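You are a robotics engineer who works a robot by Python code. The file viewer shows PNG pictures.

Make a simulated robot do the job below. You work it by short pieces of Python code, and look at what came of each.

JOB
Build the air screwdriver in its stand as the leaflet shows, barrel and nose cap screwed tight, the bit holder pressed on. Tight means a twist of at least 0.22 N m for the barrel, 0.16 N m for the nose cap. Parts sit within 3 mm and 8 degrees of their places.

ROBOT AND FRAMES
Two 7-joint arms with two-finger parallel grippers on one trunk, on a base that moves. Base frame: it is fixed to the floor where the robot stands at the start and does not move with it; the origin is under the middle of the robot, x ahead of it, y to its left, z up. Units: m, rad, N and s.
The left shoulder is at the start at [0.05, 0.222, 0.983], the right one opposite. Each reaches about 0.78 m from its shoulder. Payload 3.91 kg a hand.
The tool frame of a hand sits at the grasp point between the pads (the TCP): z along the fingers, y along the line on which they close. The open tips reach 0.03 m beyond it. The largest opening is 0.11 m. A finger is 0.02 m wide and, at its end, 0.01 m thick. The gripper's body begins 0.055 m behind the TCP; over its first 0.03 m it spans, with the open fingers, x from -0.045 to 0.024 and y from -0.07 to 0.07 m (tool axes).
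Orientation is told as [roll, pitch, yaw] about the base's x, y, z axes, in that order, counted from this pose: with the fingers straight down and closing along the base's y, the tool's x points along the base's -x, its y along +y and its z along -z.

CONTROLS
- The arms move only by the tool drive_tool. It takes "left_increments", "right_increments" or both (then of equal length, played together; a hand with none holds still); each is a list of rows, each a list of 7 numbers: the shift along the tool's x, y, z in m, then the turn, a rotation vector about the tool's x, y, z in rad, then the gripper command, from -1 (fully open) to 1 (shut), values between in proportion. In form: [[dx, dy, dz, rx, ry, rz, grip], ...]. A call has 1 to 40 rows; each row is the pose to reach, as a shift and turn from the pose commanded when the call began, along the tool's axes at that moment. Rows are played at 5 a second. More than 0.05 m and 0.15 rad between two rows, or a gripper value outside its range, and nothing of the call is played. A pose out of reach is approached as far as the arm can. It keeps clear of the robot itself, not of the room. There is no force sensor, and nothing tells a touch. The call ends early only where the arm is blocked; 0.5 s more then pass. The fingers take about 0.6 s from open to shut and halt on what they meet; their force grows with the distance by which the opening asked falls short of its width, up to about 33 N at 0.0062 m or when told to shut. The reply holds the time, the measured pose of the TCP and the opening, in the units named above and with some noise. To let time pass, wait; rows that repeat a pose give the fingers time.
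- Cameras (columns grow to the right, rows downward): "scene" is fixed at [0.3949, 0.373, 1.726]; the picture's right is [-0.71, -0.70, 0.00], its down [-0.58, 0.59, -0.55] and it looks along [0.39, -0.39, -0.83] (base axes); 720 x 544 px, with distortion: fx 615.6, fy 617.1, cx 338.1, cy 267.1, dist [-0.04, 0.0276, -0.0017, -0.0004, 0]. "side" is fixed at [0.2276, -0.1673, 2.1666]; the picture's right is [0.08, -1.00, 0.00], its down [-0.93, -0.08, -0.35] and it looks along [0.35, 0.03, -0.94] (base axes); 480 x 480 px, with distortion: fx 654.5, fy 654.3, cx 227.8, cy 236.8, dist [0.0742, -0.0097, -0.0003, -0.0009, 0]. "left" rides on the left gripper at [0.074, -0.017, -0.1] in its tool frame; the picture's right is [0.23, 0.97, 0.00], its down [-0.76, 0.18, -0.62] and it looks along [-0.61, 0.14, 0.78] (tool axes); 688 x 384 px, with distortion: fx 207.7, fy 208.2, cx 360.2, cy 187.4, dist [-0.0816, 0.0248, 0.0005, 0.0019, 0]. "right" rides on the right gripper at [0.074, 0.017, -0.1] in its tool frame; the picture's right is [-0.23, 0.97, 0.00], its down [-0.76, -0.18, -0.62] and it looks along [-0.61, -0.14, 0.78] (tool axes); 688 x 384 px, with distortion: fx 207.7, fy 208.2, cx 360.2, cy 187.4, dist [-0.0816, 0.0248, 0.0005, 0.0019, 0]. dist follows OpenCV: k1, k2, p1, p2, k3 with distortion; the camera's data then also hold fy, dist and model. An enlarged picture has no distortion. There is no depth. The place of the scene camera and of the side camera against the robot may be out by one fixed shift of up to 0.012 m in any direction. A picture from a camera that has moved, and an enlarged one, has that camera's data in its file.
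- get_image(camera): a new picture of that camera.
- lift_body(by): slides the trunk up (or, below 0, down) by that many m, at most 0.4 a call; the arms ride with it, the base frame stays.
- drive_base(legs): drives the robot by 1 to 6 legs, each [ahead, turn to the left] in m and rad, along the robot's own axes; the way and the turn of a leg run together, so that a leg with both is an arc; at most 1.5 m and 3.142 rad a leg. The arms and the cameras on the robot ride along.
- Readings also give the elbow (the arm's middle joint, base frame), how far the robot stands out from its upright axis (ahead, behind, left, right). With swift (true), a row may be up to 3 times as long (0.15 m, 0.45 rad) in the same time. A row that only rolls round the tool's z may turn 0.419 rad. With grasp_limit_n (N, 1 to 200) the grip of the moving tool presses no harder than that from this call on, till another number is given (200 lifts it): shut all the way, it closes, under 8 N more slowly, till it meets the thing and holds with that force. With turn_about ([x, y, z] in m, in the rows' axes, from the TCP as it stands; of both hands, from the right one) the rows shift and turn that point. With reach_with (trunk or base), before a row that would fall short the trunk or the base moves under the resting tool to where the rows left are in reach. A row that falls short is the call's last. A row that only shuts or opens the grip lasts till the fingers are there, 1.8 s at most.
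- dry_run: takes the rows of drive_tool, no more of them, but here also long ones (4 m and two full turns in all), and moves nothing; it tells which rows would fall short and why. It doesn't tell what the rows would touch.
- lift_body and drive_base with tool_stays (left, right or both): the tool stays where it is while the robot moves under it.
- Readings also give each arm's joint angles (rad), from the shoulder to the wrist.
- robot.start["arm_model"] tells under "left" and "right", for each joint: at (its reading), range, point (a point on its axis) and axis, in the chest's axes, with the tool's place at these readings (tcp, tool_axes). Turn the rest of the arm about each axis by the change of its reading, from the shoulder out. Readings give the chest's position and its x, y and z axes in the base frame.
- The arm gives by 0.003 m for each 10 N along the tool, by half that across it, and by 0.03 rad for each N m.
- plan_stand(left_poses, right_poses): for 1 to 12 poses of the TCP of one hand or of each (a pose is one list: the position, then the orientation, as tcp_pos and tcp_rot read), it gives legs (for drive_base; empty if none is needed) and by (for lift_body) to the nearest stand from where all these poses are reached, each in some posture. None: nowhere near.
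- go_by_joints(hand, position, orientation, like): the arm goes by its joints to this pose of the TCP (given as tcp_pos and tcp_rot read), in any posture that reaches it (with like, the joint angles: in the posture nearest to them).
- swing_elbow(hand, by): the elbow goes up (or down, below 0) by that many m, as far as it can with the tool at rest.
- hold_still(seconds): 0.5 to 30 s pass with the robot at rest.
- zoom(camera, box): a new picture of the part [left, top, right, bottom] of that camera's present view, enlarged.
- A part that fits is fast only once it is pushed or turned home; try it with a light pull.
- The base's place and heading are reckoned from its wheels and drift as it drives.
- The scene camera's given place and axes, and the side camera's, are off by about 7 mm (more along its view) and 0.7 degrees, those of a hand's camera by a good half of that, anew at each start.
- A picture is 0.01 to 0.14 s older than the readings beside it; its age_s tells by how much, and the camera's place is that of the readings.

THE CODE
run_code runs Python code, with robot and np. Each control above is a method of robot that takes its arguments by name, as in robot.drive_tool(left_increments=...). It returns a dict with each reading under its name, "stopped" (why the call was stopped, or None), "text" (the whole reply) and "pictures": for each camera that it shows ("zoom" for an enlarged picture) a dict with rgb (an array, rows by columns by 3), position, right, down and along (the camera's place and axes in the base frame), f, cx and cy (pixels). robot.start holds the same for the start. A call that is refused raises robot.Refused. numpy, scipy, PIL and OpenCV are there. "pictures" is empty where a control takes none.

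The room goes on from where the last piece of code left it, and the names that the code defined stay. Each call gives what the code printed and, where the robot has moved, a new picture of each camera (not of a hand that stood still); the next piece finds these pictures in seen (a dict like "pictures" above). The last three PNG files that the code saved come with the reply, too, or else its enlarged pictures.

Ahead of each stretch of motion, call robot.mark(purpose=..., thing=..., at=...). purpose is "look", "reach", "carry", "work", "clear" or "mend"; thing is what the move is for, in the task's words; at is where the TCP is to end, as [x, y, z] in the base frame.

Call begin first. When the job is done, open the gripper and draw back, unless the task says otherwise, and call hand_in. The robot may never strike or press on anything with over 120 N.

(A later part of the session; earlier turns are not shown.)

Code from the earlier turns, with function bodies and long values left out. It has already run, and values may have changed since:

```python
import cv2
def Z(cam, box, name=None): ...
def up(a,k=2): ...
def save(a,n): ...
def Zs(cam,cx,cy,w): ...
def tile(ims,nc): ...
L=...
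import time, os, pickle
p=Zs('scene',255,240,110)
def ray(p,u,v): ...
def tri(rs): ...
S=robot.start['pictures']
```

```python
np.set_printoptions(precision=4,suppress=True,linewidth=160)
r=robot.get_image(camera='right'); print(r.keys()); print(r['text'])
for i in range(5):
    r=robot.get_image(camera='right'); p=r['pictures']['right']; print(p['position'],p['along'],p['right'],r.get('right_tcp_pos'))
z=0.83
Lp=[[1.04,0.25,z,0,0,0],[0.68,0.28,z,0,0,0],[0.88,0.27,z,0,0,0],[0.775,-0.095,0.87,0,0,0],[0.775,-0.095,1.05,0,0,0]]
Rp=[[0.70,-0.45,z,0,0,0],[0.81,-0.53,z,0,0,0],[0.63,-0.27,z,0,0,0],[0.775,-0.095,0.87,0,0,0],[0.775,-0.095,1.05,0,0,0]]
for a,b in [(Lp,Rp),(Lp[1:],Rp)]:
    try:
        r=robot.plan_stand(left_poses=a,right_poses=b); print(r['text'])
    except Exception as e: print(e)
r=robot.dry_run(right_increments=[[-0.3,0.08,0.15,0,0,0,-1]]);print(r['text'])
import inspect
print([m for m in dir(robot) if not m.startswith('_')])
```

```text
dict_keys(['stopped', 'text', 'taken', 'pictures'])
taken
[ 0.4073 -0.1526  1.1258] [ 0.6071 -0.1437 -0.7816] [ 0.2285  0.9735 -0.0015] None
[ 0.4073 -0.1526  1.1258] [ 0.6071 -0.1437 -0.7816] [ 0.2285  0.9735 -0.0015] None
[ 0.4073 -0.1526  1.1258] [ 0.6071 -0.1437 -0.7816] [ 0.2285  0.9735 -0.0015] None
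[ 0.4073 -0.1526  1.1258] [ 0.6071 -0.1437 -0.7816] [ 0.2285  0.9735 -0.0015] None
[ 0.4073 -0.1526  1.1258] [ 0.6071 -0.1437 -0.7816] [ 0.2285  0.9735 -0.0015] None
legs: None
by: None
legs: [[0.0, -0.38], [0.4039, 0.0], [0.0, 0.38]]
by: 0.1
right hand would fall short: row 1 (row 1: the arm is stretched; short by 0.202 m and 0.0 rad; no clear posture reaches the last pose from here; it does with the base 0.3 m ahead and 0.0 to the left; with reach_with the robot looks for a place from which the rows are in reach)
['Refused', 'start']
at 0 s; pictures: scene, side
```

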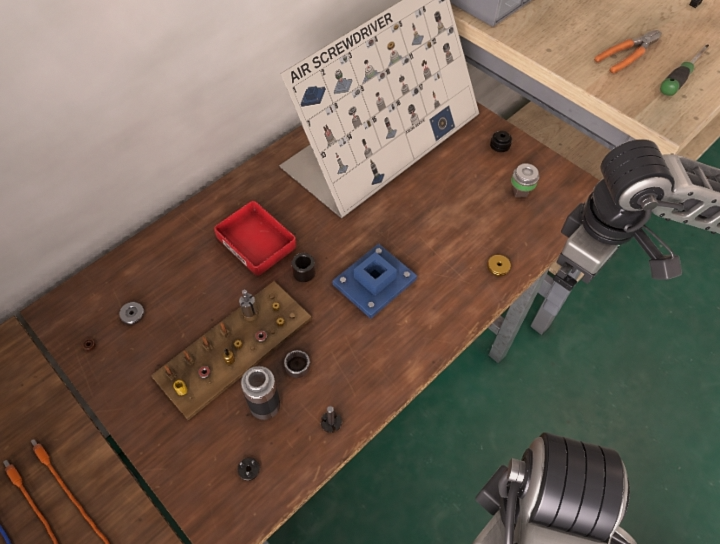

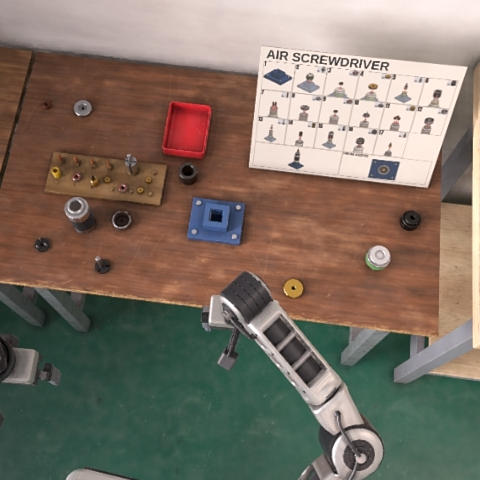

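```python
def ps(L=None,R=None):
    kw={}
    if L: kw['left_poses']=L
    if R: kw['right_poses']=R
    r=robot.plan_stand(**kw)
    if r['legs'] is None: return None
    x=y=h=0
    for a,t in r['legs']:
        if abs(t)<1e-9: x+=a*np.cos(h);y+=a*np.sin(h)
        else:
            x+=a/t*(np.sin(h+t)-np.sin(h)); y+=-a/t*(np.cos(h+t)-np.cos(h)); h+=t
    return np.round([x,y,h,r['by']],3)
for pit in [0,-0.3,-0.5,-0.7]:
    print(pit,'only',ps([[1.04,0.25,0.82,0,pit,0]]))
    print(pit,'+stand',ps([[1.04,0.25,0.82,0,pit,0],[0.775,-0.095,0.92,0,pit,0]]))
    print(pit,'all',ps([[1.04,0.25,0.82,0,pit,0],[0.775,-0.095,0.92,0,pit,0]]+Lp[1:],Rp))
for x in [0.9,0.95,1.0,1.05,1.1]:
    print(x,ps([[x,0.1,0.82,0,0,0]]),ps([[x,0.222,0.82,0,0,0]]))
```

```text
0 only [ 0.45   0.    -0.524 -0.1  ]
0 +stand [ 0.45   0.    -0.524 -0.1  ]
0 all None
-0.3 only [ 0.375  0.    -0.524  0.   ]
-0.3 +stand [0.45 0.   0.   0.  ]
-0.3 all [ 0.375 -0.075 -0.262  0.1  ]
-0.5 only [0.45 0.   0.   0.  ]
-0.5 +stand [0.45 0.   0.   0.  ]
-0.5 all [ 0.375 -0.075 -0.262  0.1  ]
-0.7 only [0.45 0.   0.   0.  ]
-0.7 +stand [0.45 0.   0.   0.  ]
-0.7 all [ 0.375 -0.075 -0.262  0.1  ]
0.9 [0.45 0.   0.   0.  ] [0.375 0.    0.    0.   ]
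0.95 [0.45 0.   0.   0.  ] [0.45 0.   0.   0.  ]
1.0 [ 0.375 -0.075 -0.523  0.   ] [ 0.45   0.    -0.262 -0.1  ]
1.05 [ 0.45   0.    -0.524 -0.1  ] [ 0.45   0.    -0.524 -0.1  ]
1.1 [ 0.45   0.075 -1.571 -0.1  ] [ 0.45   0.075 -0.523 -0.1  ]
at 0 s; pictures: scene, side
```

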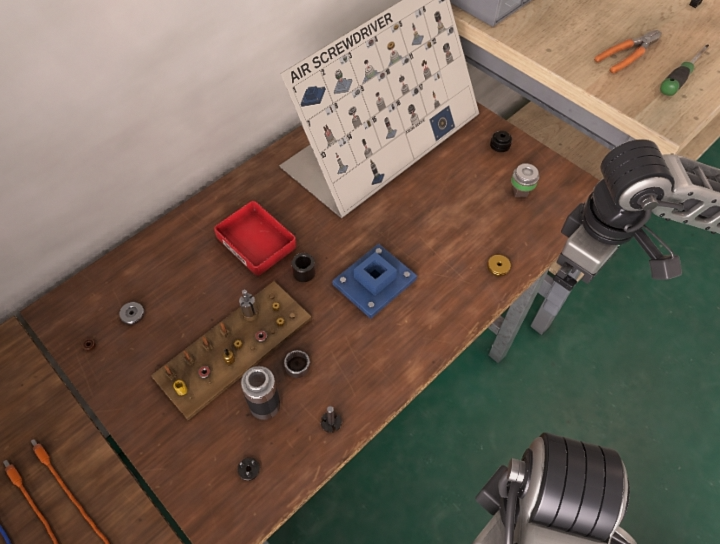

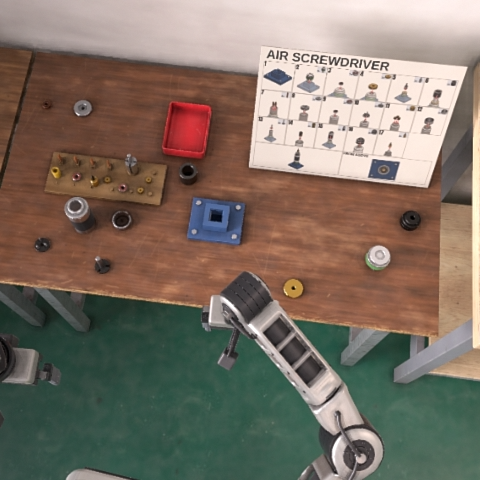

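```python
from scipy.spatial.transform import Rotation as Rot
from scipy.optimize import least_squares
from scipy import ndimage as ndi
R0=np.diag([-1.,1.,-1.])
def rpy2R(r): return Rot.from_euler('xyz',r).as_matrix()@R0
def R2rpy(R): return Rot.from_matrix(R@R0).as_euler('xyz')
def ex(v): return Rot.from_rotvec(v).as_matrix()
def lg(R): return Rot.from_matrix(R).as_rotvec()
def orth(M):
    U,_,V=np.linalg.svd(M); return U@V
CORR={k:np.zeros(6) for k in ['scene','side','left','right']}
class Pic:
    def __init__(s,cam,p):
        s.cam=cam; s.rgb=p['rgb']; s.p0=np.array(p['position'],float)
        s.Rn=orth(np.column_stack([p['right'],p['down'],p['along']]))
        s.f=p['f']; s.fy=p.get('fy',p['f']); s.cx=p['cx']; s.cy=p['cy']; s.dist=p.get('dist'); s.extra=None
    def pose(s,c=None):
        c=CORR[s.cam] if c is None else c
        p,R=s.p0+s.Rn@c[:3], s.Rn@ex(c[3:])
        if s.extra is not None: p,R=p+R@s.extra[:3],R@ex(s.extra[3:])
        return p,R
    def proj(s,X,c=None,pose=None):
        p,R=s.pose(c) if pose is None else pose
        Y=(np.asarray(X,float)-p)@R
        x=Y[...,0]/Y[...,2]; y=Y[...,1]/Y[...,2]
        if s.dist is not None:
            k1,k2,p1,p2,k3=s.dist; r2=x*x+y*y; g=1+k1*r2+k2*r2*r2
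            x,y=x*g+2*p1*x*y+p2*(r2+2*x*x), y*g+p1*(r2+2*y*y)+2*p2*x*y
        return np.stack([s.f*x+s.cx,s.fy*y+s.cy],-1)
    def norm(s,uv):
        uv=np.asarray(uv,float)
        if s.dist is not None:
            K=np.array([[s.f,0,s.cx],[0,s.fy,s.cy],[0,0,1]])
            return cv2.undistortPointsIter(uv.reshape(-1,1,2),K,np.array(s.dist,float),None,None,(3,50,1e-9)).reshape(uv.shape)
        return np.stack([(uv[...,0]-s.cx)/s.f,(uv[...,1]-s.cy)/s.fy],-1)
    def ray(s,uv,c=None):
        p,R=s.pose(c); n=s.norm(uv)
        d=np.concatenate([n,np.ones(n.shape[:-1]+(1,))],-1)@R.T
        return p,d/np.linalg.norm(d,axis=-1,keepdims=True)
    def onz(s,uv,z):
        p,d=s.ray(uv); return p+d*((z-p[2])/d[...,2])[...,None]
def zoom(cam,box): return Pic(cam,robot.zoom(camera=cam,box=[float(b) for b in box])['pictures']['zoom'])
SZ={'scene':(720,544),'side':(480,480),'left':(688,384),'right':(688,384)}
import copy
def mosaic(cam,k=6,box=None,F=None):
    W,H=SZ[cam]; w,h=W/k,H/k
    box=box or [0,0,W,H]
    nx=max(1,int(np.ceil((box[2]-box[0]-w)/(w*0.85)))+1); ny=max(1,int(np.ceil((box[3]-box[1]-h)/(h*0.85)))+1)
    zs=[zoom(cam,[x,y,x+w,y+h]) for y in np.linspace(box[1],max(box[1],box[3]-h),ny) for x in np.linspace(box[0],max(box[0],box[2]-w),nx)]
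    F=F or S[cam]['f']*k
    cs=np.array([z.norm(np.array([[0,0],[z.rgb.shape[1],z.rgb.shape[0]]])) for z in zs]).reshape(-1,2)
    lo,hi=cs.min(0),cs.max(0); sz=np.ceil((hi-lo)*F).astype(int)
    acc=np.zeros((sz[1],sz[0],3),np.float32); wt=np.zeros((sz[1],sz[0]),np.float32)
    m=copy.copy(zs[0]); m.f=m.fy=F; m.cx,m.cy=-lo*F
    for z in zs:
        a=F/z.f; M=np.array([[a,0,m.cx-a*z.cx],[0,a,m.cy-a*z.cy]])
        hh,ww=z.rgb.shape[:2]
        wz=np.minimum.outer(np.minimum(np.arange(hh),np.arange(hh)[::-1]),np.minimum(np.arange(ww),np.arange(ww)[::-1])).clip(0,30).astype(np.float32)
        wz=cv2.warpAffine(wz,M,tuple(int(q) for q in sz))
        acc+=cv2.warpAffine(z.rgb.astype(np.float32),M,tuple(int(q) for q in sz),flags=cv2.INTER_CUBIC,borderMode=cv2.BORDER_REPLICATE)*wz[...,None]; wt+=wz
    m.rgb=(acc/np.maximum(wt,1e-6)[...,None]).clip(0,255).astype(np.uint8)
    return m
t=time.time()
M0={'side':mosaic('side',6,[0,30,480,400]),'scene':mosaic('scene',6,[0,0,720,544])}
print(time.time()-t,[m.rgb.shape for m in M0.values()])
def ortho(pic,x0,x1,y0,y1,z,res):
    xs=np.arange(x1,x0,-res); ys=np.arange(y1,y0,-res)
    X=np.stack(np.broadcast_arrays(xs[:,None],ys[None,:],z),-1)
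    uv=pic.proj(X).astype(np.float32)
    return cv2.remap(pic.rgb,uv[...,0],uv[...,1],cv2.INTER_LINEAR),X
a,_=ortho(M0['side'],0.5,1.2,-0.65,0.45,0.79,0.001);b,_=ortho(M0['scene'],0.5,1.2,-0.65,0.45,0.79,0.001)
save(np.vstack([a,b]),'a.png')
```

```text
170.8978931903839 [(2212, 2860, 3), (3309, 4388, 3)]
at 0 s; pictures: a.png
```

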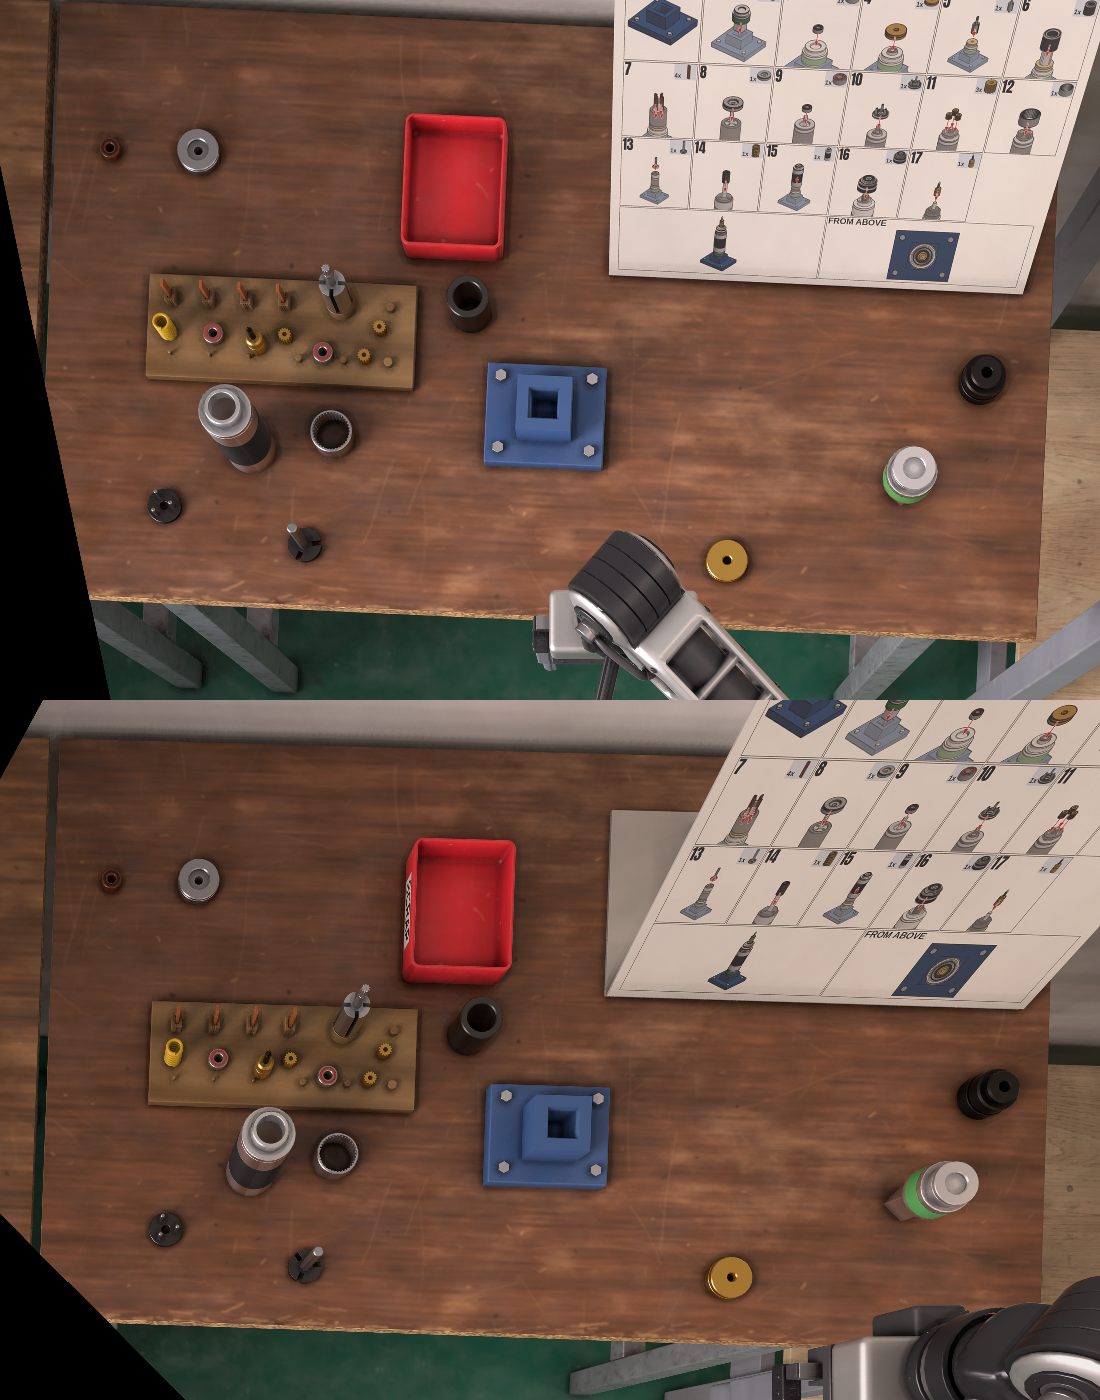

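```python
M0['right']=mosaic('right',3,[170,70,688,290]); M0['left']=mosaic('left',3,[0,90,460,256])
def hp(a,s1=1.5,s2=12):
    g=np.log(a.astype(np.float32).mean(-1)+8)
    return cv2.GaussianBlur(g,(0,0),s1)-cv2.GaussianBlur(g,(0,0),s2)
def woodmask(a):
    f=cv2.GaussianBlur(a.astype(np.float32),(0,0),1.5); r,g,b=f[...,0],f[...,1],f[...,2]
    return (r>45)&(g/(r+1)>0.52)&(g/(r+1)<0.76)&(b/(g+1)>0.62)&(b/(g+1)<0.98)
def subpk(c):
    i,j=np.unravel_index(c.argmax(),c.shape)
    if not(0<i<c.shape[0]-1 and 0<j<c.shape[1]-1): return None
    w=c[i-1:i+2,j-1:j+2].astype(float)
    g=np.array([w[2,1]-w[0,1],w[1,2]-w[1,0]])/2
    H=np.array([[w[2,1]+w[0,1]-2*w[1,1],(w[2,2]+w[0,0]-w[0,2]-w[2,0])/4],[0,w[1,2]+w[1,0]-2*w[1,1]]]);H[1,0]=H[0,1]
    if np.linalg.det(H)<=0: return None
    d=-np.linalg.solve(H,g)
    if abs(d).max()>1.5: return None
    return i+d[0],j+d[1],c[i,j]
def match(A,B,z,res=0.0006,win=0.03,srch=0.035,box=(0.55,1.18,-0.6,0.42),thr=0.6,step=0.035,s1=1.5):
    a,X=ortho(A,*box,z,res);b,_=ortho(B,*box,z,res)
    ma=woodmask(a);mb=woodmask(b);ha=hp(a,s1);hb=hp(b,s1)
    ha[~cv2.erode(ma.astype(np.uint8),np.ones((15,15))).astype(bool)]=0; hb[~cv2.erode(mb.astype(np.uint8),np.ones((15,15))).astype(bool)]=0
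    w=int(win/res);s=int(srch/res);out=[]
    hbp=np.pad(hb,s)
    for i in range(w,a.shape[0]-w,int(step/res)):
        for j in range(w,a.shape[1]-w,int(step/res)):
            if ma[i-w:i+w+1,j-w:j+w+1].mean()<0.95: continue
            c=cv2.matchTemplate(hbp[i-w:i+w+1+2*s,j-w:j+w+1+2*s],ha[i-w:i+w+1,j-w:j+w+1],cv2.TM_CCOEFF_NORMED)
            q=subpk(c)
            if q is None or q[2]<thr: continue
            Xa=X[i,j];Xb=Xa-np.array([q[0]-s,q[1]-s,0])*res
            out.append((A.proj(Xa),B.proj(Xb),Xa,Xb-Xa,q[2]))
    return out
mm=match(M0['side'],M0['scene'],0.79)
print(len(mm)); d=np.array([m[3] for m in mm]);print(np.median(d,0),d.std(0),np.median([m[4] for m in mm]))
a,_=ortho(M0['right'],0.5,1.0,-0.65,0.45,0.79,0.001);b,_=ortho(M0['left'],0.5,1.0,-0.65,0.45,0.79,0.001)
save(np.vstack([a,b]),'a.png')
```

```text
191
[-0.0218  0.0023  0.    ] [0.0055 0.003  0.    ] 0.96172065
at 0 s; pictures: a.png
```

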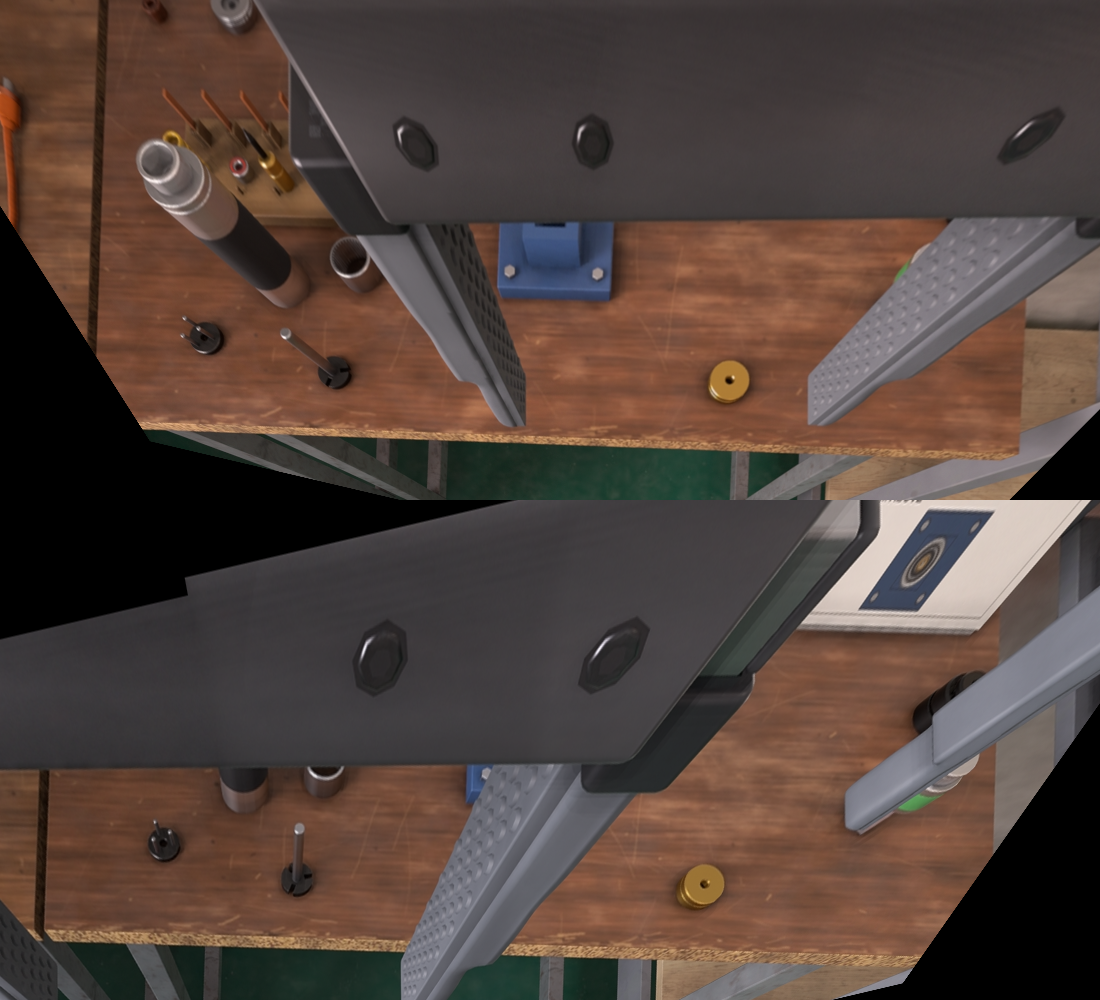

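```python
ZT=0.79
def onzc(P,uv,z,c):
    p,d=P.ray(uv,c); return p+d*((z-p[2])/d[...,2])[...,None]
def bundle(pairs,names):
    global ZT
    sg={'scene':[.008]*3+[.012]*3,'side':[.008]*3+[.012]*3,'left':[.003]*3+[.007]*3,'right':[.003]*3+[.007]*3}
    D=[(A,B,np.array([m[0] for m in mm]),np.array([m[1] for m in mm])) for A,B,mm in pairs]
    def res(x,raw=False):
        C=dict(CORR);C.update({n:x[6*i:6*i+6] for i,n in enumerate(names)});z=x[-1]
        r=[((onzc(A,ua,z,C[A.cam])-onzc(B,ub,z,C[B.cam]))[:,:2]/0.0002).ravel() for A,B,ua,ub in D]
        if raw: return r
        r=[np.sign(q)*np.sqrt(np.log1p(q*q)) for q in r]
        return np.concatenate(r+[C[n]/sg[n] for n in names])
    x=np.concatenate([CORR[n] for n in names]+[[ZT]])
    def res0(x):
        C={n:x[6*i:6*i+6] for i,n in enumerate(names)}
        return np.concatenate([q/5 for q in res(x,True)]+[C[n]/sg[n] for n in names])
    x=least_squares(res0,x,loss='soft_l1',x_scale=0.01).x
    x=least_squares(res,x,x_scale=0.01).x
    for i,n in enumerate(names): CORR[n]=x[6*i:6*i+6]
    ZT=x[-1]
    print('ZT',ZT,[ (len(q)//2,round(np.median(abs(q))*0.2,3)) for q in res(x,True)]);
    for n in names: print(n,CORR[n])
bundle([(M0['side'],M0['scene'],mm)],['scene','side'])
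for it in range(2):
    mm=match(M0['side'],M0['scene'],ZT,res=0.0004,win=0.02,srch=0.003,thr=0.85)
    mr=match(M0['right'],M0['side'],ZT,win=0.02,srch=0.03 if it==0 else 0.004,thr=0.75,step=0.025,s1=2)
    ml=match(M0['left'],M0['side'],ZT,win=0.02,srch=0.03 if it==0 else 0.004,thr=0.75,step=0.025,s1=2)
    bundle([(M0['side'],M0['scene'],mm),(M0['right'],M0['side'],mr),(M0['left'],M0['side'],ml)],['scene','side','left','right'])
save(np.zeros((8,8,3),np.uint8),'a.png')
```

```text
ZT 0.8019909726507701 [(191, np.float64(0.094))]
scene [ 0.0083 -0.0084 -0.0011 -0.0029 -0.0102  0.0085]
side [-0.01   -0.0008  0.0056 -0.0088  0.0007 -0.0062]
ZT 0.7572994778823344 [(190, np.float64(0.062)), (58, np.float64(0.285)), (20, np.float64(0.242))]
scene [ 0.002   0.0032  0.0049 -0.0023 -0.0114  0.0063]
side [ 0.0001  0.002  -0.0009 -0.0091  0.0001 -0.0087]
left [-0.0028  0.0014 -0.0003  0.0029 -0.0004  0.0046]
right [ 0.0023 -0.0016 -0.0008  0.0031  0.0089  0.0032]
ZT 0.7599833245702626 [(199, np.float64(0.059)), (162, np.float64(0.092)), (155, np.float64(0.09))]
scene [ 0.0025  0.0027  0.0076 -0.0025 -0.0108  0.007 ]
side [-0.0006  0.0018  0.0035 -0.0095  0.0002 -0.0078]
left [-0.0025 -0.0003  0.0001 -0.0022 -0.0028  0.005 ]
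right [ 0.0027  0.0003 -0.0022  0.006   0.0094  0.0031]
at 0 s; pictures: a.png
```

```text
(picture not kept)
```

```python
def circ(c,r,th,R=None):
    v=np.stack([np.cos(th),np.sin(th),0*th],-1)*r
    return np.asarray(c)+(v if R is None else v@R.T)
def samp(P,uv,sig=0.8):
    key=('_f',sig)
    if not hasattr(P,'_c'): P._c={}
    if key not in P._c: P._c[key]=cv2.GaussianBlur(np.sqrt(P.rgb.astype(np.float32)),(0,0),sig)
    return cv2.remap(P._c[key],uv[...,0].astype(np.float32),uv[...,1].astype(np.float32),cv2.INTER_CUBIC,borderMode=cv2.BORDER_REPLICATE)
def edges(P,Xa,Xb,n=41,sign=0):
    # strongest edge on each segment Xa->Xb ; returns uv, strength
    t=np.linspace(0,1,n)[None,:,None]
    ua,ub=P.proj(Xa),P.proj(Xb); uv=ua[:,None]*(1-t)+ub[:,None]*t
    v=samp(P,uv); d=v[:,2:]-v[:,:-2]
    g=np.linalg.norm(d,axis=-1)
    if sign: g=g*(d.sum(-1)*sign>0)
    k=g.argmax(1); ok=(k>0)&(k<n-3); k=k.clip(1,n-4); i=np.arange(len(k))
    a,b,c=g[i,k-1],g[i,k],g[i,k+1]; kk=k+1+0.5*(a-c)/np.minimum(a-2*b+c,-1e-9)
    tt=(kk/(n-1))[:,None]
    return ua*(1-tt)+ub*tt, b*ok/(np.linalg.norm(ub-ua,axis=1)/(n-1))
def fitcirc(Ps,c,r,free='xyzr',wins=(0.002,0.001,0.0006),arcs=None,sign=0,verb=True,N=120):
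    x=np.array(list(c)+[r],float); idx=['xyzr'.index(k) for k in free]
    for w in wins:
        E=[]
        for ip,P in enumerate(Ps):
            th=np.linspace(0,2*np.pi,N,endpoint=False)
            arc=arcs[ip] if isinstance(arcs,list) else arcs
            if arc is not None:
                if isinstance(arc,str):
                    d=P.pose()[0]-x[:3]; a0=np.arctan2(d[1],d[0])+(np.pi if arc=='far' else 0); th=a0+np.linspace(-1.5,1.5,N)
                else: th=np.radians(np.concatenate([np.linspace(arc[i],arc[i+1],2*N//len(arc)) for i in range(0,len(arc),2)]))
            uv,g=edges(P,circ(x[:3],x[3]-w,th),circ(x[:3],x[3]+w,th),sign=sign)
            k=g>max(0.05,0.25*np.median(g)); E.append(uv[k])
        def res(v):
            y=x.copy();y[idx]=v
            return np.concatenate([np.linalg.norm(P.onz(e,y[2])[:,:2]-y[:2],axis=1)-y[3] for P,e in zip(Ps,E)])*1000
        o=least_squares(res,x[idx],loss='cauchy',f_scale=w*1000/6,x_scale=0.001); x[idx]=o.x
    if verb: print('  c',(x[:3]*1000).round(2),'D',round(x[3]*2000,2),'mad',round(np.median(abs(o.fun)),3),len(o.fun))
    return x
def view(P,c,half,px=400,draw=(),gam=1.0):
    # crop round 3D point c, half size in m, with overlays (lists of 3D polylines)
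    p,R=P.pose(); u=P.proj(c); s=np.linalg.norm(P.proj(np.asarray(c)+R[:,0]*half)-u)
    k=px/(2*s); M=np.array([[k,0,px/2-k*u[0]],[0,k,px/2-k*u[1]]])
    im=cv2.warpAffine(P.rgb,M,(px,px),flags=cv2.INTER_CUBIC)
    if gam!=1: im=(255*(im/255.)**gam).astype(np.uint8)
    cols=[(0,255,255),(255,0,255),(0,255,0),(255,255,0),(255,60,60),(80,140,255)]
    for i,L in enumerate(draw):
        q=P.proj(np.asarray(L))*k+M[:,2]
        if len(q)>12:
            for a in q: cv2.circle(im,tuple((a*16).round().astype(int).tolist()),8,cols[i%6],-1,cv2.LINE_AA,4)
        else: cv2.polylines(im,[(q*16).round().astype(np.int32)],False,cols[i%6],1,cv2.LINE_AA,4)
    return im
TH=np.linspace(0,2*np.pi,48,endpoint=False)
def C(x,y,z,r): return circ([x,y,z],r,TH)
PS={k:Pic(k,S[k]) for k in S}
G={}
for n,a,b in [('stand',(216,215),(374,270)),('rear',(380,256),(527,172)),('cap',(412,218),(503,135)),('brass',(293,288),(499,264)),('cyl',(188,171),(303,262)),('front',(83,107),(131,312)),('carrier',(42,244),(249,469)),('spindle',(102,266),(331,421)),('barrel',(75,207),(258,379)),('ring',(121,218),(297,360)),('spring',(55,171),(179,386)),('rotor',(130,161),(246,299)),('b1',(76.5,176.5),(204,371)),('b2',(122.5,187.7),(261,336)),('g1',(107,179.3),(238,343)),('g2',(140,190),(280.5,321)),('g3',(148.3,179.5),(276,305.5)),('bit',(93.5,180),(228,354))]:
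    X,e=tri([PS['side'].ray(np.array(a,float)),PS['scene'].ray(np.array(b,float))]);G[n]=X;print(n,X.round(4),np.round(e,4))
FX=[M0['side'],M0['scene']]
ims=[]
for n in ['rear','cap','brass','cyl','front','carrier','barrel','ring']:
    ims+= [view(P,G[n],0.035,360,[C(*G[n],0.02)],0.7) for P in FX]
save(tile(ims,4),'a.png')
```

```text
stand [ 0.7778 -0.0943  0.7975] [0. 0.]
rear [ 0.7077 -0.4576  0.818 ] [0.0012 0.0012]
cap [ 0.8137 -0.5336  0.7908] [0.0006 0.0006]
brass [ 0.6318 -0.2785  0.7697] [0.0002 0.0002]
cyl [ 0.8825 -0.0192  0.7946] [0.0004 0.0004]
front [1.0424 0.2565 0.7655] [0.0006 0.0006]
carrier [0.6832 0.29   0.7655] [0.0013 0.0013]
spindle [0.6452 0.1484 0.7661] [0.0002 0.0002]
barrel [0.7401 0.2026 0.8694] [0.0006 0.0006]
ring [0.7541 0.1189 0.7872] [0.0008 0.0008]
spring [0.8541 0.2847 0.7928] [0.0001 0.0001]
rotor [0.8822 0.1116 0.8226] [0.0008 0.0008]
b1 [0.852  0.2379 0.7786] [0.0005 0.0005]
b2 [0.8339 0.1285 0.7771] [0. 0.]
g1 [0.8493 0.1659 0.7826] [0. 0.]
g2 [0.8297 0.0868 0.7813] [0.0003 0.0003]
g3 [0.8582 0.0713 0.7809] [0.0002 0.0002]
bit [0.8394 0.1933 0.7949] [0.0004 0.0004]
at 0 s; pictures: a.png
```

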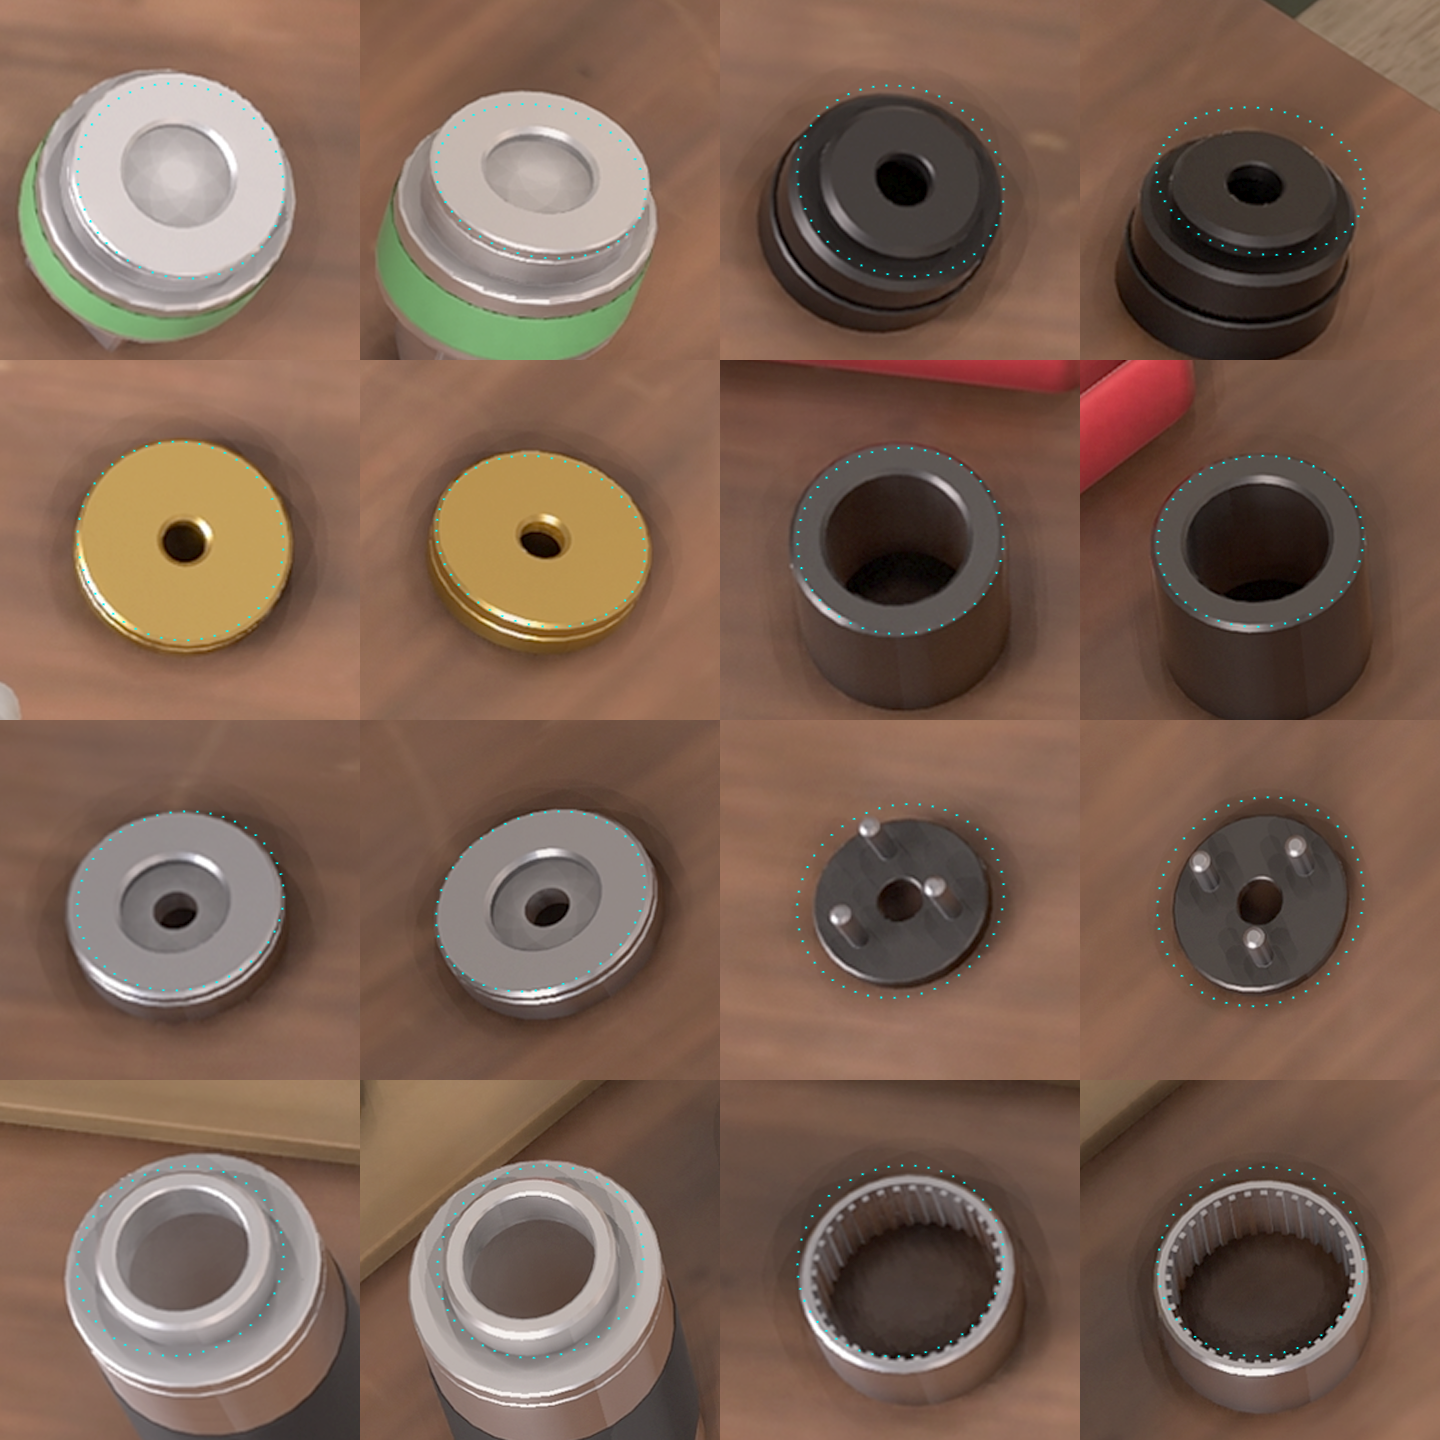

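```python
F0={}
def ff(n,c,D,wins=(0.0015,0.001,0.0006),**k):
    print(n,end=''); F0[n]=fitcirc(FX,np.array(c)/1000,D/2000,wins=wins,**k); return F0[n]
ff('rear',[707.5,-457.6,821],22.5)
ff('cap',[813.7,-533.6,790.8],11.5)
ff('brass',[631.8,-278.7,770],40.5)
ff('cyl',[882.5,-19.2,794.6],29)
ff('front',[1041.5,257,768],21.5)
ff('carrier',[683.2,290,764],34)
ff('barrel',[740.1,202.6,869.4],27)
ff('ring',[754,118,784],41)
ff('b1',[852,237.9,778.6],17,wins=(.001,.0006))
ff('b2',[833.9,128.5,777.1],17,wins=(.001,.0006))
ff('g1',[849.3,165.9,782],4.5,wins=(.001,.0006))
ff('g2',[829.7,86.8,781.3],4.5,wins=(.001,.0006))
ff('g3',[858.2,71.3,781],4.5,wins=(.001,.0006))
ff('spring',[854.1,284.7,792.8],12)
ff('rotor',[882.2,111.6,815],26,wins=(.003,.002,.001))
ff('spindle',[645.2,148.4,765],33)
ims=[]
for n,x in F0.items():
    ims+= [view(P,x[:3],0.03 if n not in('b1','b2','g1','g2','g3','spring') else 0.015,270,[C(*x)],0.7) for P in FX]
save(tile(ims,6),'a.png')
```

```text
rear  c [ 708.04 -456.56  821.53] D 22.66 mad 0.1 212
cap  c [ 815.37 -535.22  787.38] D 10.79 mad 0.11 237
brass  c [ 631.66 -279.23  769.2 ] D 41.47 mad 0.144 237
cyl  c [882.46 -18.46 794.78] D 27.92 mad 0.132 233
front  c [1039.25  256.6   769.81] D 22.68 mad 0.085 220
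carrier  c [683.45 290.41 764.1 ] D 33.65 mad 0.134 233
barrel  c [739.97 202.76 869.5 ] D 29.56 mad 0.212 168
ring  c [752.16 117.66 785.1 ] D 41.47 mad 0.14 195
b1  c [852.1  238.12 778.2 ] D 16.45 mad 0.084 228
b2  c [834.44 128.22 777.88] D 16.5 mad 0.082 226
g1  c [850.43 166.   779.79] D 4.44 mad 0.076 240
g2  c [830.58  86.54 779.91] D 4.46 mad 0.073 240
g3  c [858.97  71.21 779.76] D 4.46 mad 0.077 240
spring  c [854.61 283.77 795.73] D 10.97 mad 0.135 231
rotor  c [882.74 110.83 818.67] D 26.01 mad 0.096 197
spindle  c [645.51 148.32 764.4 ] D 33.77 mad 0.151 234
at 0 s; pictures: a.png
```

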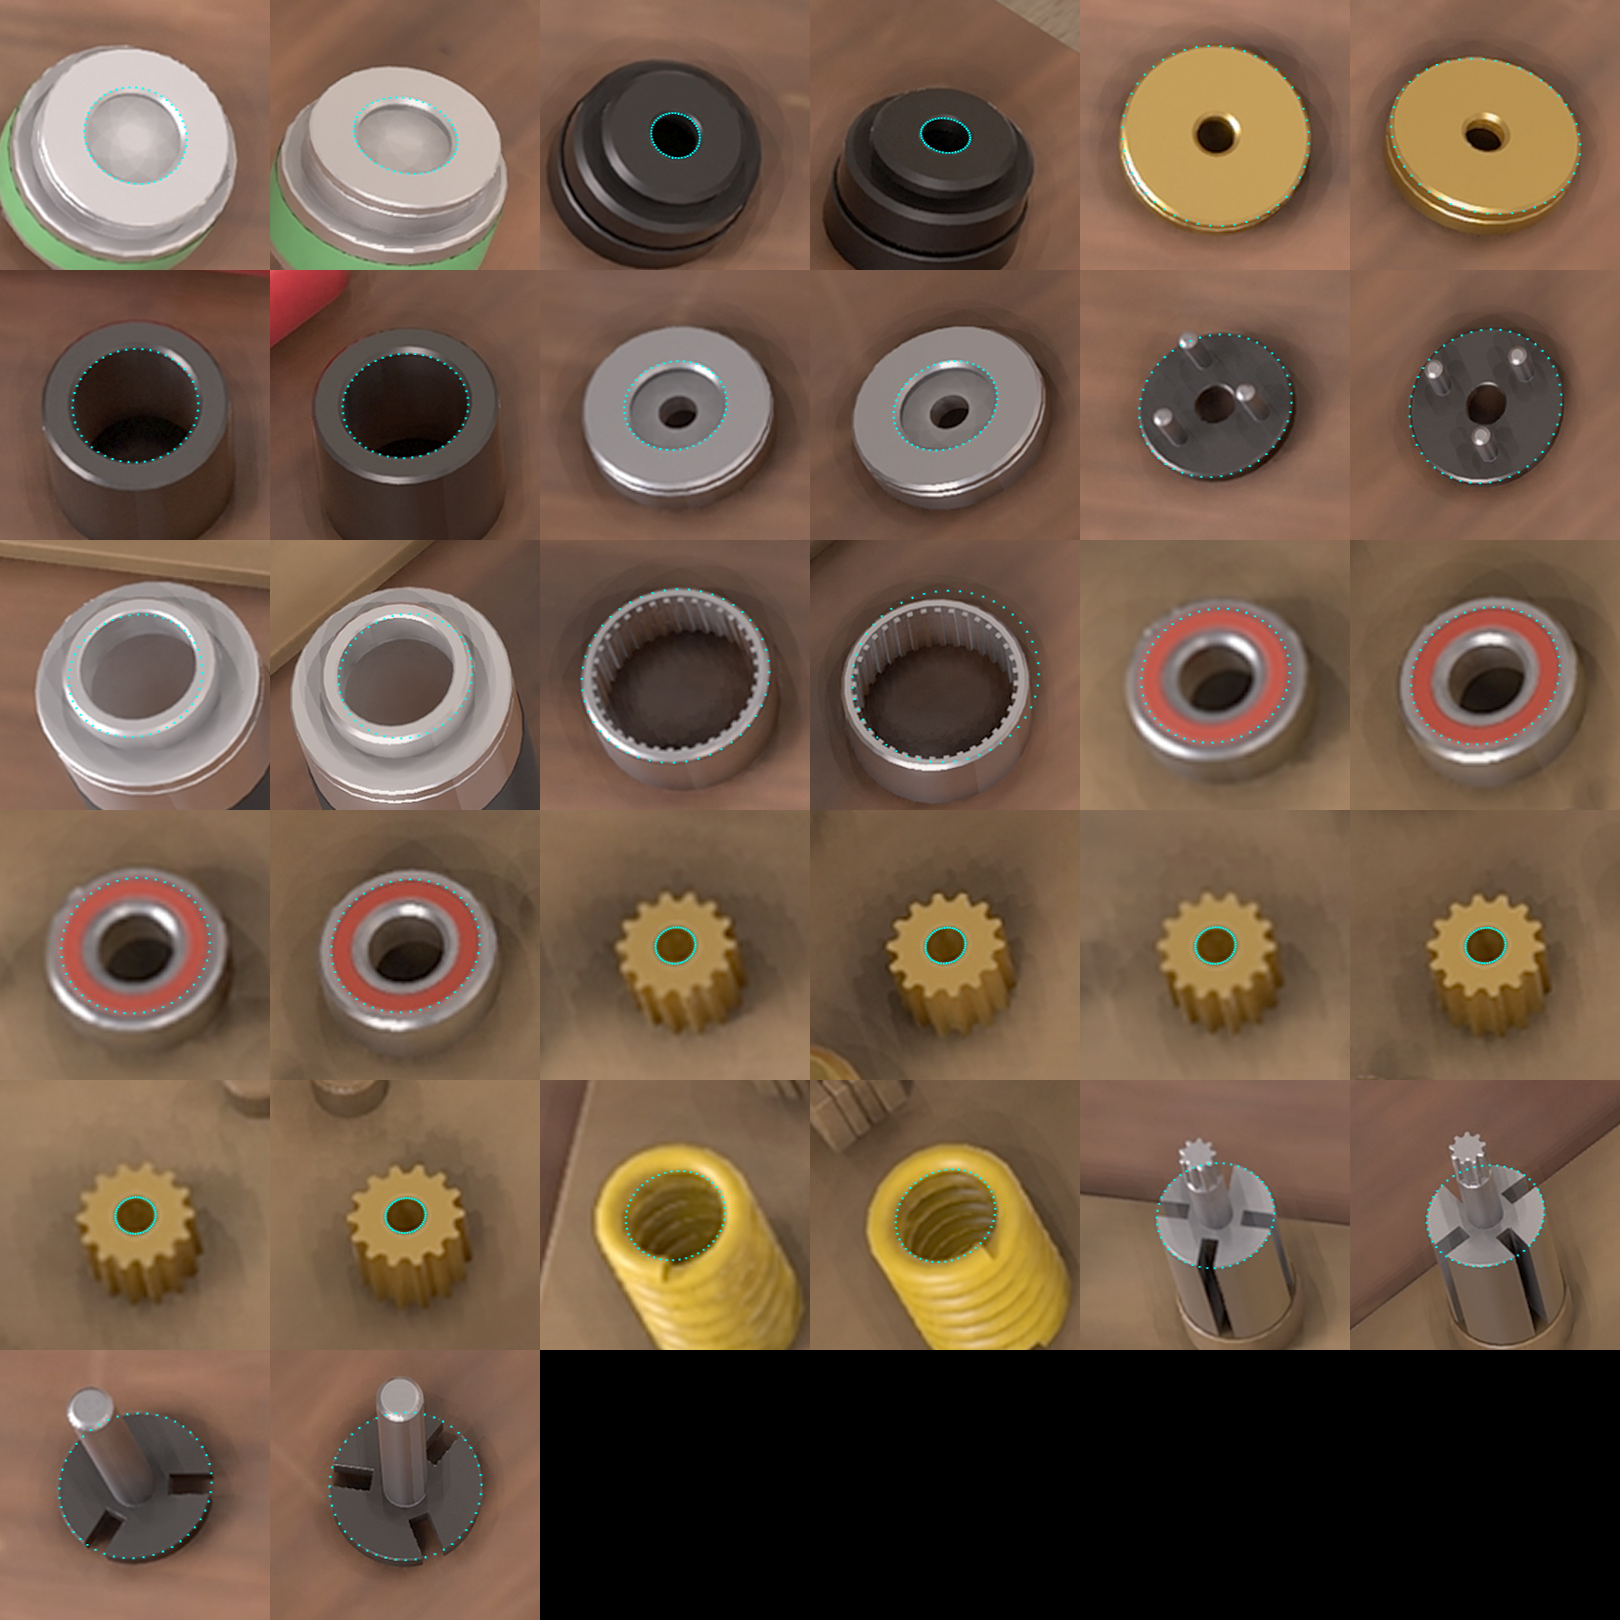

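```python
AM=robot.start['arm_model']
def fk(h,q):
    m=AM[h];R=np.eye(3);t=np.zeros(3);pts=[];axs=[]
    for i in range(7):
        a=np.array(m['axis'][i]);a=a/np.linalg.norm(a);p=np.array(m['point'][i])
        pts.append(R@p+t);axs.append(R@a)
        Ri=ex(a*(q[i]-m['at'][i])); t=R@(p-Ri@p)+t; R=R@Ri
    return R@np.array(m['tcp'])+t,R@orth(np.array(m['tool_axes']).T),np.array(pts),np.array(axs)
def ik(h,p,R,q0,it=150):
    rg=np.array(AM[h]['range']);q=np.array(q0,float);mid=rg.mean(1);hw=(rg[:,1]-rg[:,0])/2
    for k in range(it):
        pp,RR,pts,axs=fk(h,q); e=np.r_[p-pp,0.3*lg(R@RR.T)]
        J=np.vstack([np.cross(axs,pp-pts).T,0.3*axs.T]);Ji=J.T@np.linalg.inv(J@J.T+1e-4*np.eye(6))
        g=-((q-mid)/hw)**7/hw*(0.3 if k<it-20 else 0)
        dq=Ji@e+(np.eye(7)-Ji@J)@g; dq*=min(1,0.2/abs(dq).max()); q=np.clip(q+dq,rg[:,0],rg[:,1])
    return q,np.linalg.norm(e),np.minimum(q-rg[:,0],rg[:,1]-q),pts[3]
T=[('left','front',[1.039,0.257,0.792],[0,0,0]),('left','frontT',[1.039,0.257,0.792],[0,-0.25,0]),('left','vane',[0.89,0.28,0.83],[0,0,0]),('left','carrier',[0.683,0.29,0.792],[0,0,0]),('left','spindle',[0.645,0.148,0.83],[0,0,0]),('left','spindleUp',[0.645,0.148,0.97],[0,0,0]),('left','barrelUp',[0.74,0.2,1.09],[0,0,0]),('left','stand',[0.778,-0.094,0.86],[0,0,0]),('left','stand-90',[0.778,-0.094,0.9],[0,0,-1.57]),('left','standUp',[0.778,-0.094,1.09],[0,0,0]),
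('right','rear',[0.708,-0.457,0.82],[0,0,0]),('right','cap',[0.815,-0.535,0.795],[0,0,0]),('right','brass',[0.632,-0.279,0.792],[0,0,0]),('right','cyl',[0.882,-0.018,0.81],[0,0,0]),('right','stand',[0.778,-0.094,0.86],[0,0,0]),('right','standUp',[0.778,-0.094,1.03],[0,0,0])]
for (bx,by,bh,lift) in [(0.387,-0.039,-0.2,0.1),(0.40,-0.03,-0.15,0.05)]:
    print(bx,by,bh,lift);Rb=ex([0,0,bh])
    for h,n,p,r in T:
        q,e,mg,el=ik(h,Rb.T@(np.array(p)-[bx,by,0.982+lift]),Rb.T@rpy2R(r),AM[h]['at'])
        print('  ',h,n,round(e,4),q.round(2),'margin',mg.min().round(2),mg.argmin()+1,(Rb@el+[bx,by,0.982+lift]).round(2))
# leaflet and bench corners
for n,a,b in [('leafTL',(262,46),(280,73)),('leafBL',(249,167),(342,218)),('leafBR',(428,187),(478,113)),('tablecorner',(437,334),(596,183))]:
    print(n,tri([PS['side'].ray(np.array(a,float)),PS['scene'].ray(np.array(b,float))]))
# zoom convention
za=zoom('right',[200,60,544,252]); zb=zoom('right',[280,140,394.67,204])
print(za.f,za.cx,za.cy,za.rgb.shape,zb.f,zb.cx,zb.cy,zb.rgb.shape)
k=zb.f/za.f; w=cv2.warpAffine(za.rgb,np.array([[k,0,zb.cx-k*za.cx],[0,k,zb.cy-k*za.cy]]),zb.rgb.shape[1::-1],flags=cv2.INTER_CUBIC)
g=lambda a:cv2.GaussianBlur(a.astype(np.float32).mean(-1),(0,0),3)
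print(cv2.findTransformECC(g(zb.rgb),g(w),np.eye(2,3,dtype=np.float32),cv2.MOTION_TRANSLATION),k)
save(np.zeros((8,8,3),np.uint8),'a.png')
```

```text
0.387 -0.039 -0.2 0.1
   left front 0.0 [ 1.37  0.62 -1.53  0.55  1.55 -1.4   0.13] margin 0.51 4 [0.76 0.27 1.03]
   left frontT 0.0 [ 1.32  0.87 -1.5   1.02  1.4  -1.15  0.39] margin 0.86 6 [0.72 0.34 1.03]
   left vane 0.0 [ 1.44  1.26 -1.6   1.64  1.52 -1.41  0.58] margin 0.59 6 [0.64 0.42 1.07]
   left carrier 0.0 [ 1.06  1.82 -1.58  2.37  1.28 -1.14  0.82] margin 0.14 4 [0.49 0.47 1.11]
   left spindle 0.0697 [ 1.28  1.37 -1.64  2.51  1.23 -1.46  1.52] margin 0.0 4 [0.61 0.44 1.06]
   left spindleUp 0.0528 [ 2.09  1.35 -1.65  2.51  2.   -1.67  1.51] margin 0.0 4 [0.61 0.43 1.12]
   left barrelUp 0.0 [ 2.46  1.27 -1.82  2.09  2.12 -1.95  1.1 ] margin 0.05 6 [0.61 0.43 1.16]
   left stand 0.0 [ 1.65  0.34 -1.77  1.79  1.61 -1.39  1.64] margin 0.62 6 [0.78 0.19 1.1 ]
   left stand-90 0.0 [ 1.76  0.34 -1.76  1.79  1.72 -1.41  0.05] margin 0.6 6 [0.77 0.19 1.13]
   left standUp 0.0 [ 2.2   0.3  -1.71  1.56  2.17 -1.63  1.44] margin 0.38 6 [0.73 0.19 1.25]
   right rear 0.0 [ 1.42  1.26 -1.63  1.89 -1.68  1.39 -2.7 ] margin 0.3 7 [ 0.44 -0.56  1.06]
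   right cap 0.0289 [ 1.41  0.93 -1.64  1.17 -1.58  1.35 -3.  ] margin 0.0 7 [ 0.53 -0.53  1.05]
   right brass 0.0 [ 1.33  1.   -1.75  2.36 -1.93  1.4  -1.94] margin 0.15 4 [ 0.51 -0.54  1.04]
   right cyl 0.0 [ 1.42 -0.27 -1.66  0.79 -1.64  1.44 -2.27] margin 0.13 2 [ 0.68 -0.22  1.04]
   right stand 0.0 [ 1.66  0.18 -1.78  1.66 -1.5   1.38 -1.87] margin 0.58 2 [ 0.67 -0.36  1.1 ]
   right standUp 0.0 [ 2.1   0.16 -1.75  1.56 -1.04  1.5  -2.02] margin 0.5 6 [ 0.64 -0.35  1.23]
0.4 -0.03 -0.15 0.05
   left front 0.0 [ 1.49  0.63 -1.6   0.7   1.59 -1.47  0.23] margin 0.54 6 [0.76 0.3  1.01]
   left frontT 0.0 [ 1.44  0.84 -1.53  1.12  1.41 -1.25  0.45] margin 0.76 6 [0.72 0.36 1.  ]
   left vane 0.0 [ 1.63  1.21 -1.68  1.69  1.58 -1.51  0.63] margin 0.5 6 [0.65 0.43 1.04]
   left carrier 0.0 [ 1.21  1.82 -1.49  2.46  1.41 -1.33  0.82] margin 0.05 4 [0.48 0.48 1.05]
   left spindle 0.0843 [ 1.64  1.27 -1.71  2.51  1.51 -1.52  1.59] margin 0.0 4 [0.63 0.44 1.04]
   left spindleUp 0.0145 [ 2.26  1.18 -1.61  2.51  2.22 -1.69  1.55] margin 0.0 4 [0.62 0.43 1.11]
   left barrelUp 0.0 [ 2.57  1.1  -1.84  1.97  2.24 -1.97  1.09] margin 0.03 6 [0.61 0.42 1.16]
   left stand 0.0 [ 1.79  0.24 -1.75  1.76  1.76 -1.41  1.63] margin 0.6 6 [0.77 0.19 1.09]
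   left stand-90 0.0 [ 1.89  0.24 -1.73  1.74  1.86 -1.44  0.03] margin 0.56 6 [0.77 0.19 1.12]
   left standUp 0.0 [ 2.29  0.18 -1.68  1.4   2.26 -1.72  1.38] margin 0.29 6 [0.71 0.18 1.23]
   right rear 0.0 [ 1.49  1.42 -1.56  1.98 -1.61  1.51 -2.73] margin 0.28 7 [ 0.44 -0.55  1.03]
   right cap 0.0227 [ 1.51  1.1  -1.64  1.31 -1.57  1.45 -3.  ] margin 0.0 7 [ 0.53 -0.53  1.02]
   right brass 0.0 [ 1.48  1.16 -1.71  2.5  -1.78  1.47 -1.93] margin 0.01 4 [ 0.51 -0.54  1.02]
   right cyl 0.0 [ 1.58 -0.11 -1.71  1.07 -1.49  1.45 -2.13] margin 0.3 2 [ 0.71 -0.25  1.03]
   right stand 0.0 [ 1.81  0.28 -1.78  1.79 -1.37  1.39 -1.83] margin 0.62 6 [ 0.69 -0.36  1.1 ]
   right standUp 0.0 [ 2.23  0.25 -1.76  1.59 -0.93  1.57 -2.02] margin 0.44 6 [ 0.64 -0.35  1.21]
leafTL (array([ 1.0715, -0.1647,  1.0224]), [np.float64(0.000957190433667134), np.float64(0.0009571904336673656)])
leafBL (array([ 0.9214, -0.1586,  0.7609]), [np.float64(0.0005618384307192198), np.float64(0.0005618384307192691)])
leafBR (array([ 0.9072, -0.5783,  0.7625]), [np.float64(0.00048265300236210784), np.float64(0.00048265300236203726)])
tablecorner (array([ 0.5907, -0.6016,  0.7372]), [np.float64(0.023774627812315787), np.float64(0.023774627812315843)])
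389.5 321.6 254.9 (382, 688, 3) 1220.7 482.4 283.2 (382, 688, 3)
(0.9914662386618102, array([[ 1.    ,  0.    , -0.838 ],
       [ 0.    ,  1.    , -1.7645]], dtype=float32)) 3.134017971758665
at 0 s; pictures: a.png
```

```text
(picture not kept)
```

```python
def cmpz(za,zb):
    k=zb.f/za.f
    if za.dist is None:
        w=cv2.warpAffine(za.rgb,np.array([[k,0,zb.cx-k*za.cx],[0,k,zb.cy-k*za.cy]]),zb.rgb.shape[1::-1],flags=cv2.INTER_CUBIC)
    else:
        H,W=zb.rgb.shape[:2];uv=np.stack(np.meshgrid(np.arange(W),np.arange(H)),-1).astype(float)
        p,d=zb.ray(uv);u=za.proj(p+d).astype(np.float32);w=cv2.remap(za.rgb,u[...,0],u[...,1],cv2.INTER_CUBIC)
    g=lambda a:hp(a,k*1.2,k*5)[20:-20,20:-20].copy()
    cc,M=cv2.findTransformECC(g(zb.rgb),g(w),np.eye(2,3,dtype=np.float32),cv2.MOTION_AFFINE)
    H,W=g(w).shape
    print('k',round(k,2),'cc',round(cc,3),'shift',(M@[W/2,H/2,1]-[W/2,H/2]).round(2),'lin',(M[:,:2]-np.eye(2)).ravel().round(4),'half px would be',round(0.5*(k-1),2))
za=zoom('right',[300,60,644,252])
for b in [[490,110,604.67,174],[500,150,614.67,214],[330,150,444.67,214]]:
    zb=zoom('right',b);cmpz(za,zb);cmpz(PS['right'],zb)
za=zoom('side',[230,20,470,260])
for b in [[280,70,360,150],[340.3,90.6,420.3,170.6]]:
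    zb=zoom('side',b);cmpz(za,zb);cmpz(PS['side'],zb)
save(np.zeros((8,8,3),np.uint8),'a.png')
```

```text
k 2.86 cc 0.972 shift [-0.1  -0.71] lin [ 0.0032 -0.0001 -0.0009  0.001 ] half px would be 0.93
k 5.42 cc 0.953 shift [ 1.11 -1.49] lin [ 0.0064  0.0083  0.     -0.    ] half px would be 2.21
k 2.86 cc 0.956 shift [-0.03 -0.96] lin [ 0.     -0.0002 -0.0005  0.0023] half px would be 0.93
k 5.43 cc 0.941 shift [ 0.84 -1.53] lin [-0.0005 -0.0104 -0.0049  0.0115] half px would be 2.22
k 3.11 cc 0.957 shift [-0.76 -0.72] lin [ 0.     -0.0044  0.001  -0.0005] half px would be 1.06
k 5.91 cc 0.935 shift [-2.68 -1.08] lin [-0.0027 -0.021   0.0065  0.0115] half px would be 2.45
k 2.99 cc 0.994 shift [-0.78 -0.93] lin [-0.0005  0.0003  0.0001 -0.0006] half px would be 0.99
k 6.02 cc 0.996 shift [-2.16 -2.2 ] lin [-0.      0.0003  0.0005 -0.0012] half px would be 2.51
k 2.99 cc 0.995 shift [-0.61 -0.73] lin [0.0006 0.0001 0.0003 0.0011] half px would be 1.0
k 6.03 cc 0.996 shift [-2.05 -1.9 ] lin [0.0003 0.0001 0.0001 0.0024] half px would be 2.51
at 0 s; pictures: a.png
```

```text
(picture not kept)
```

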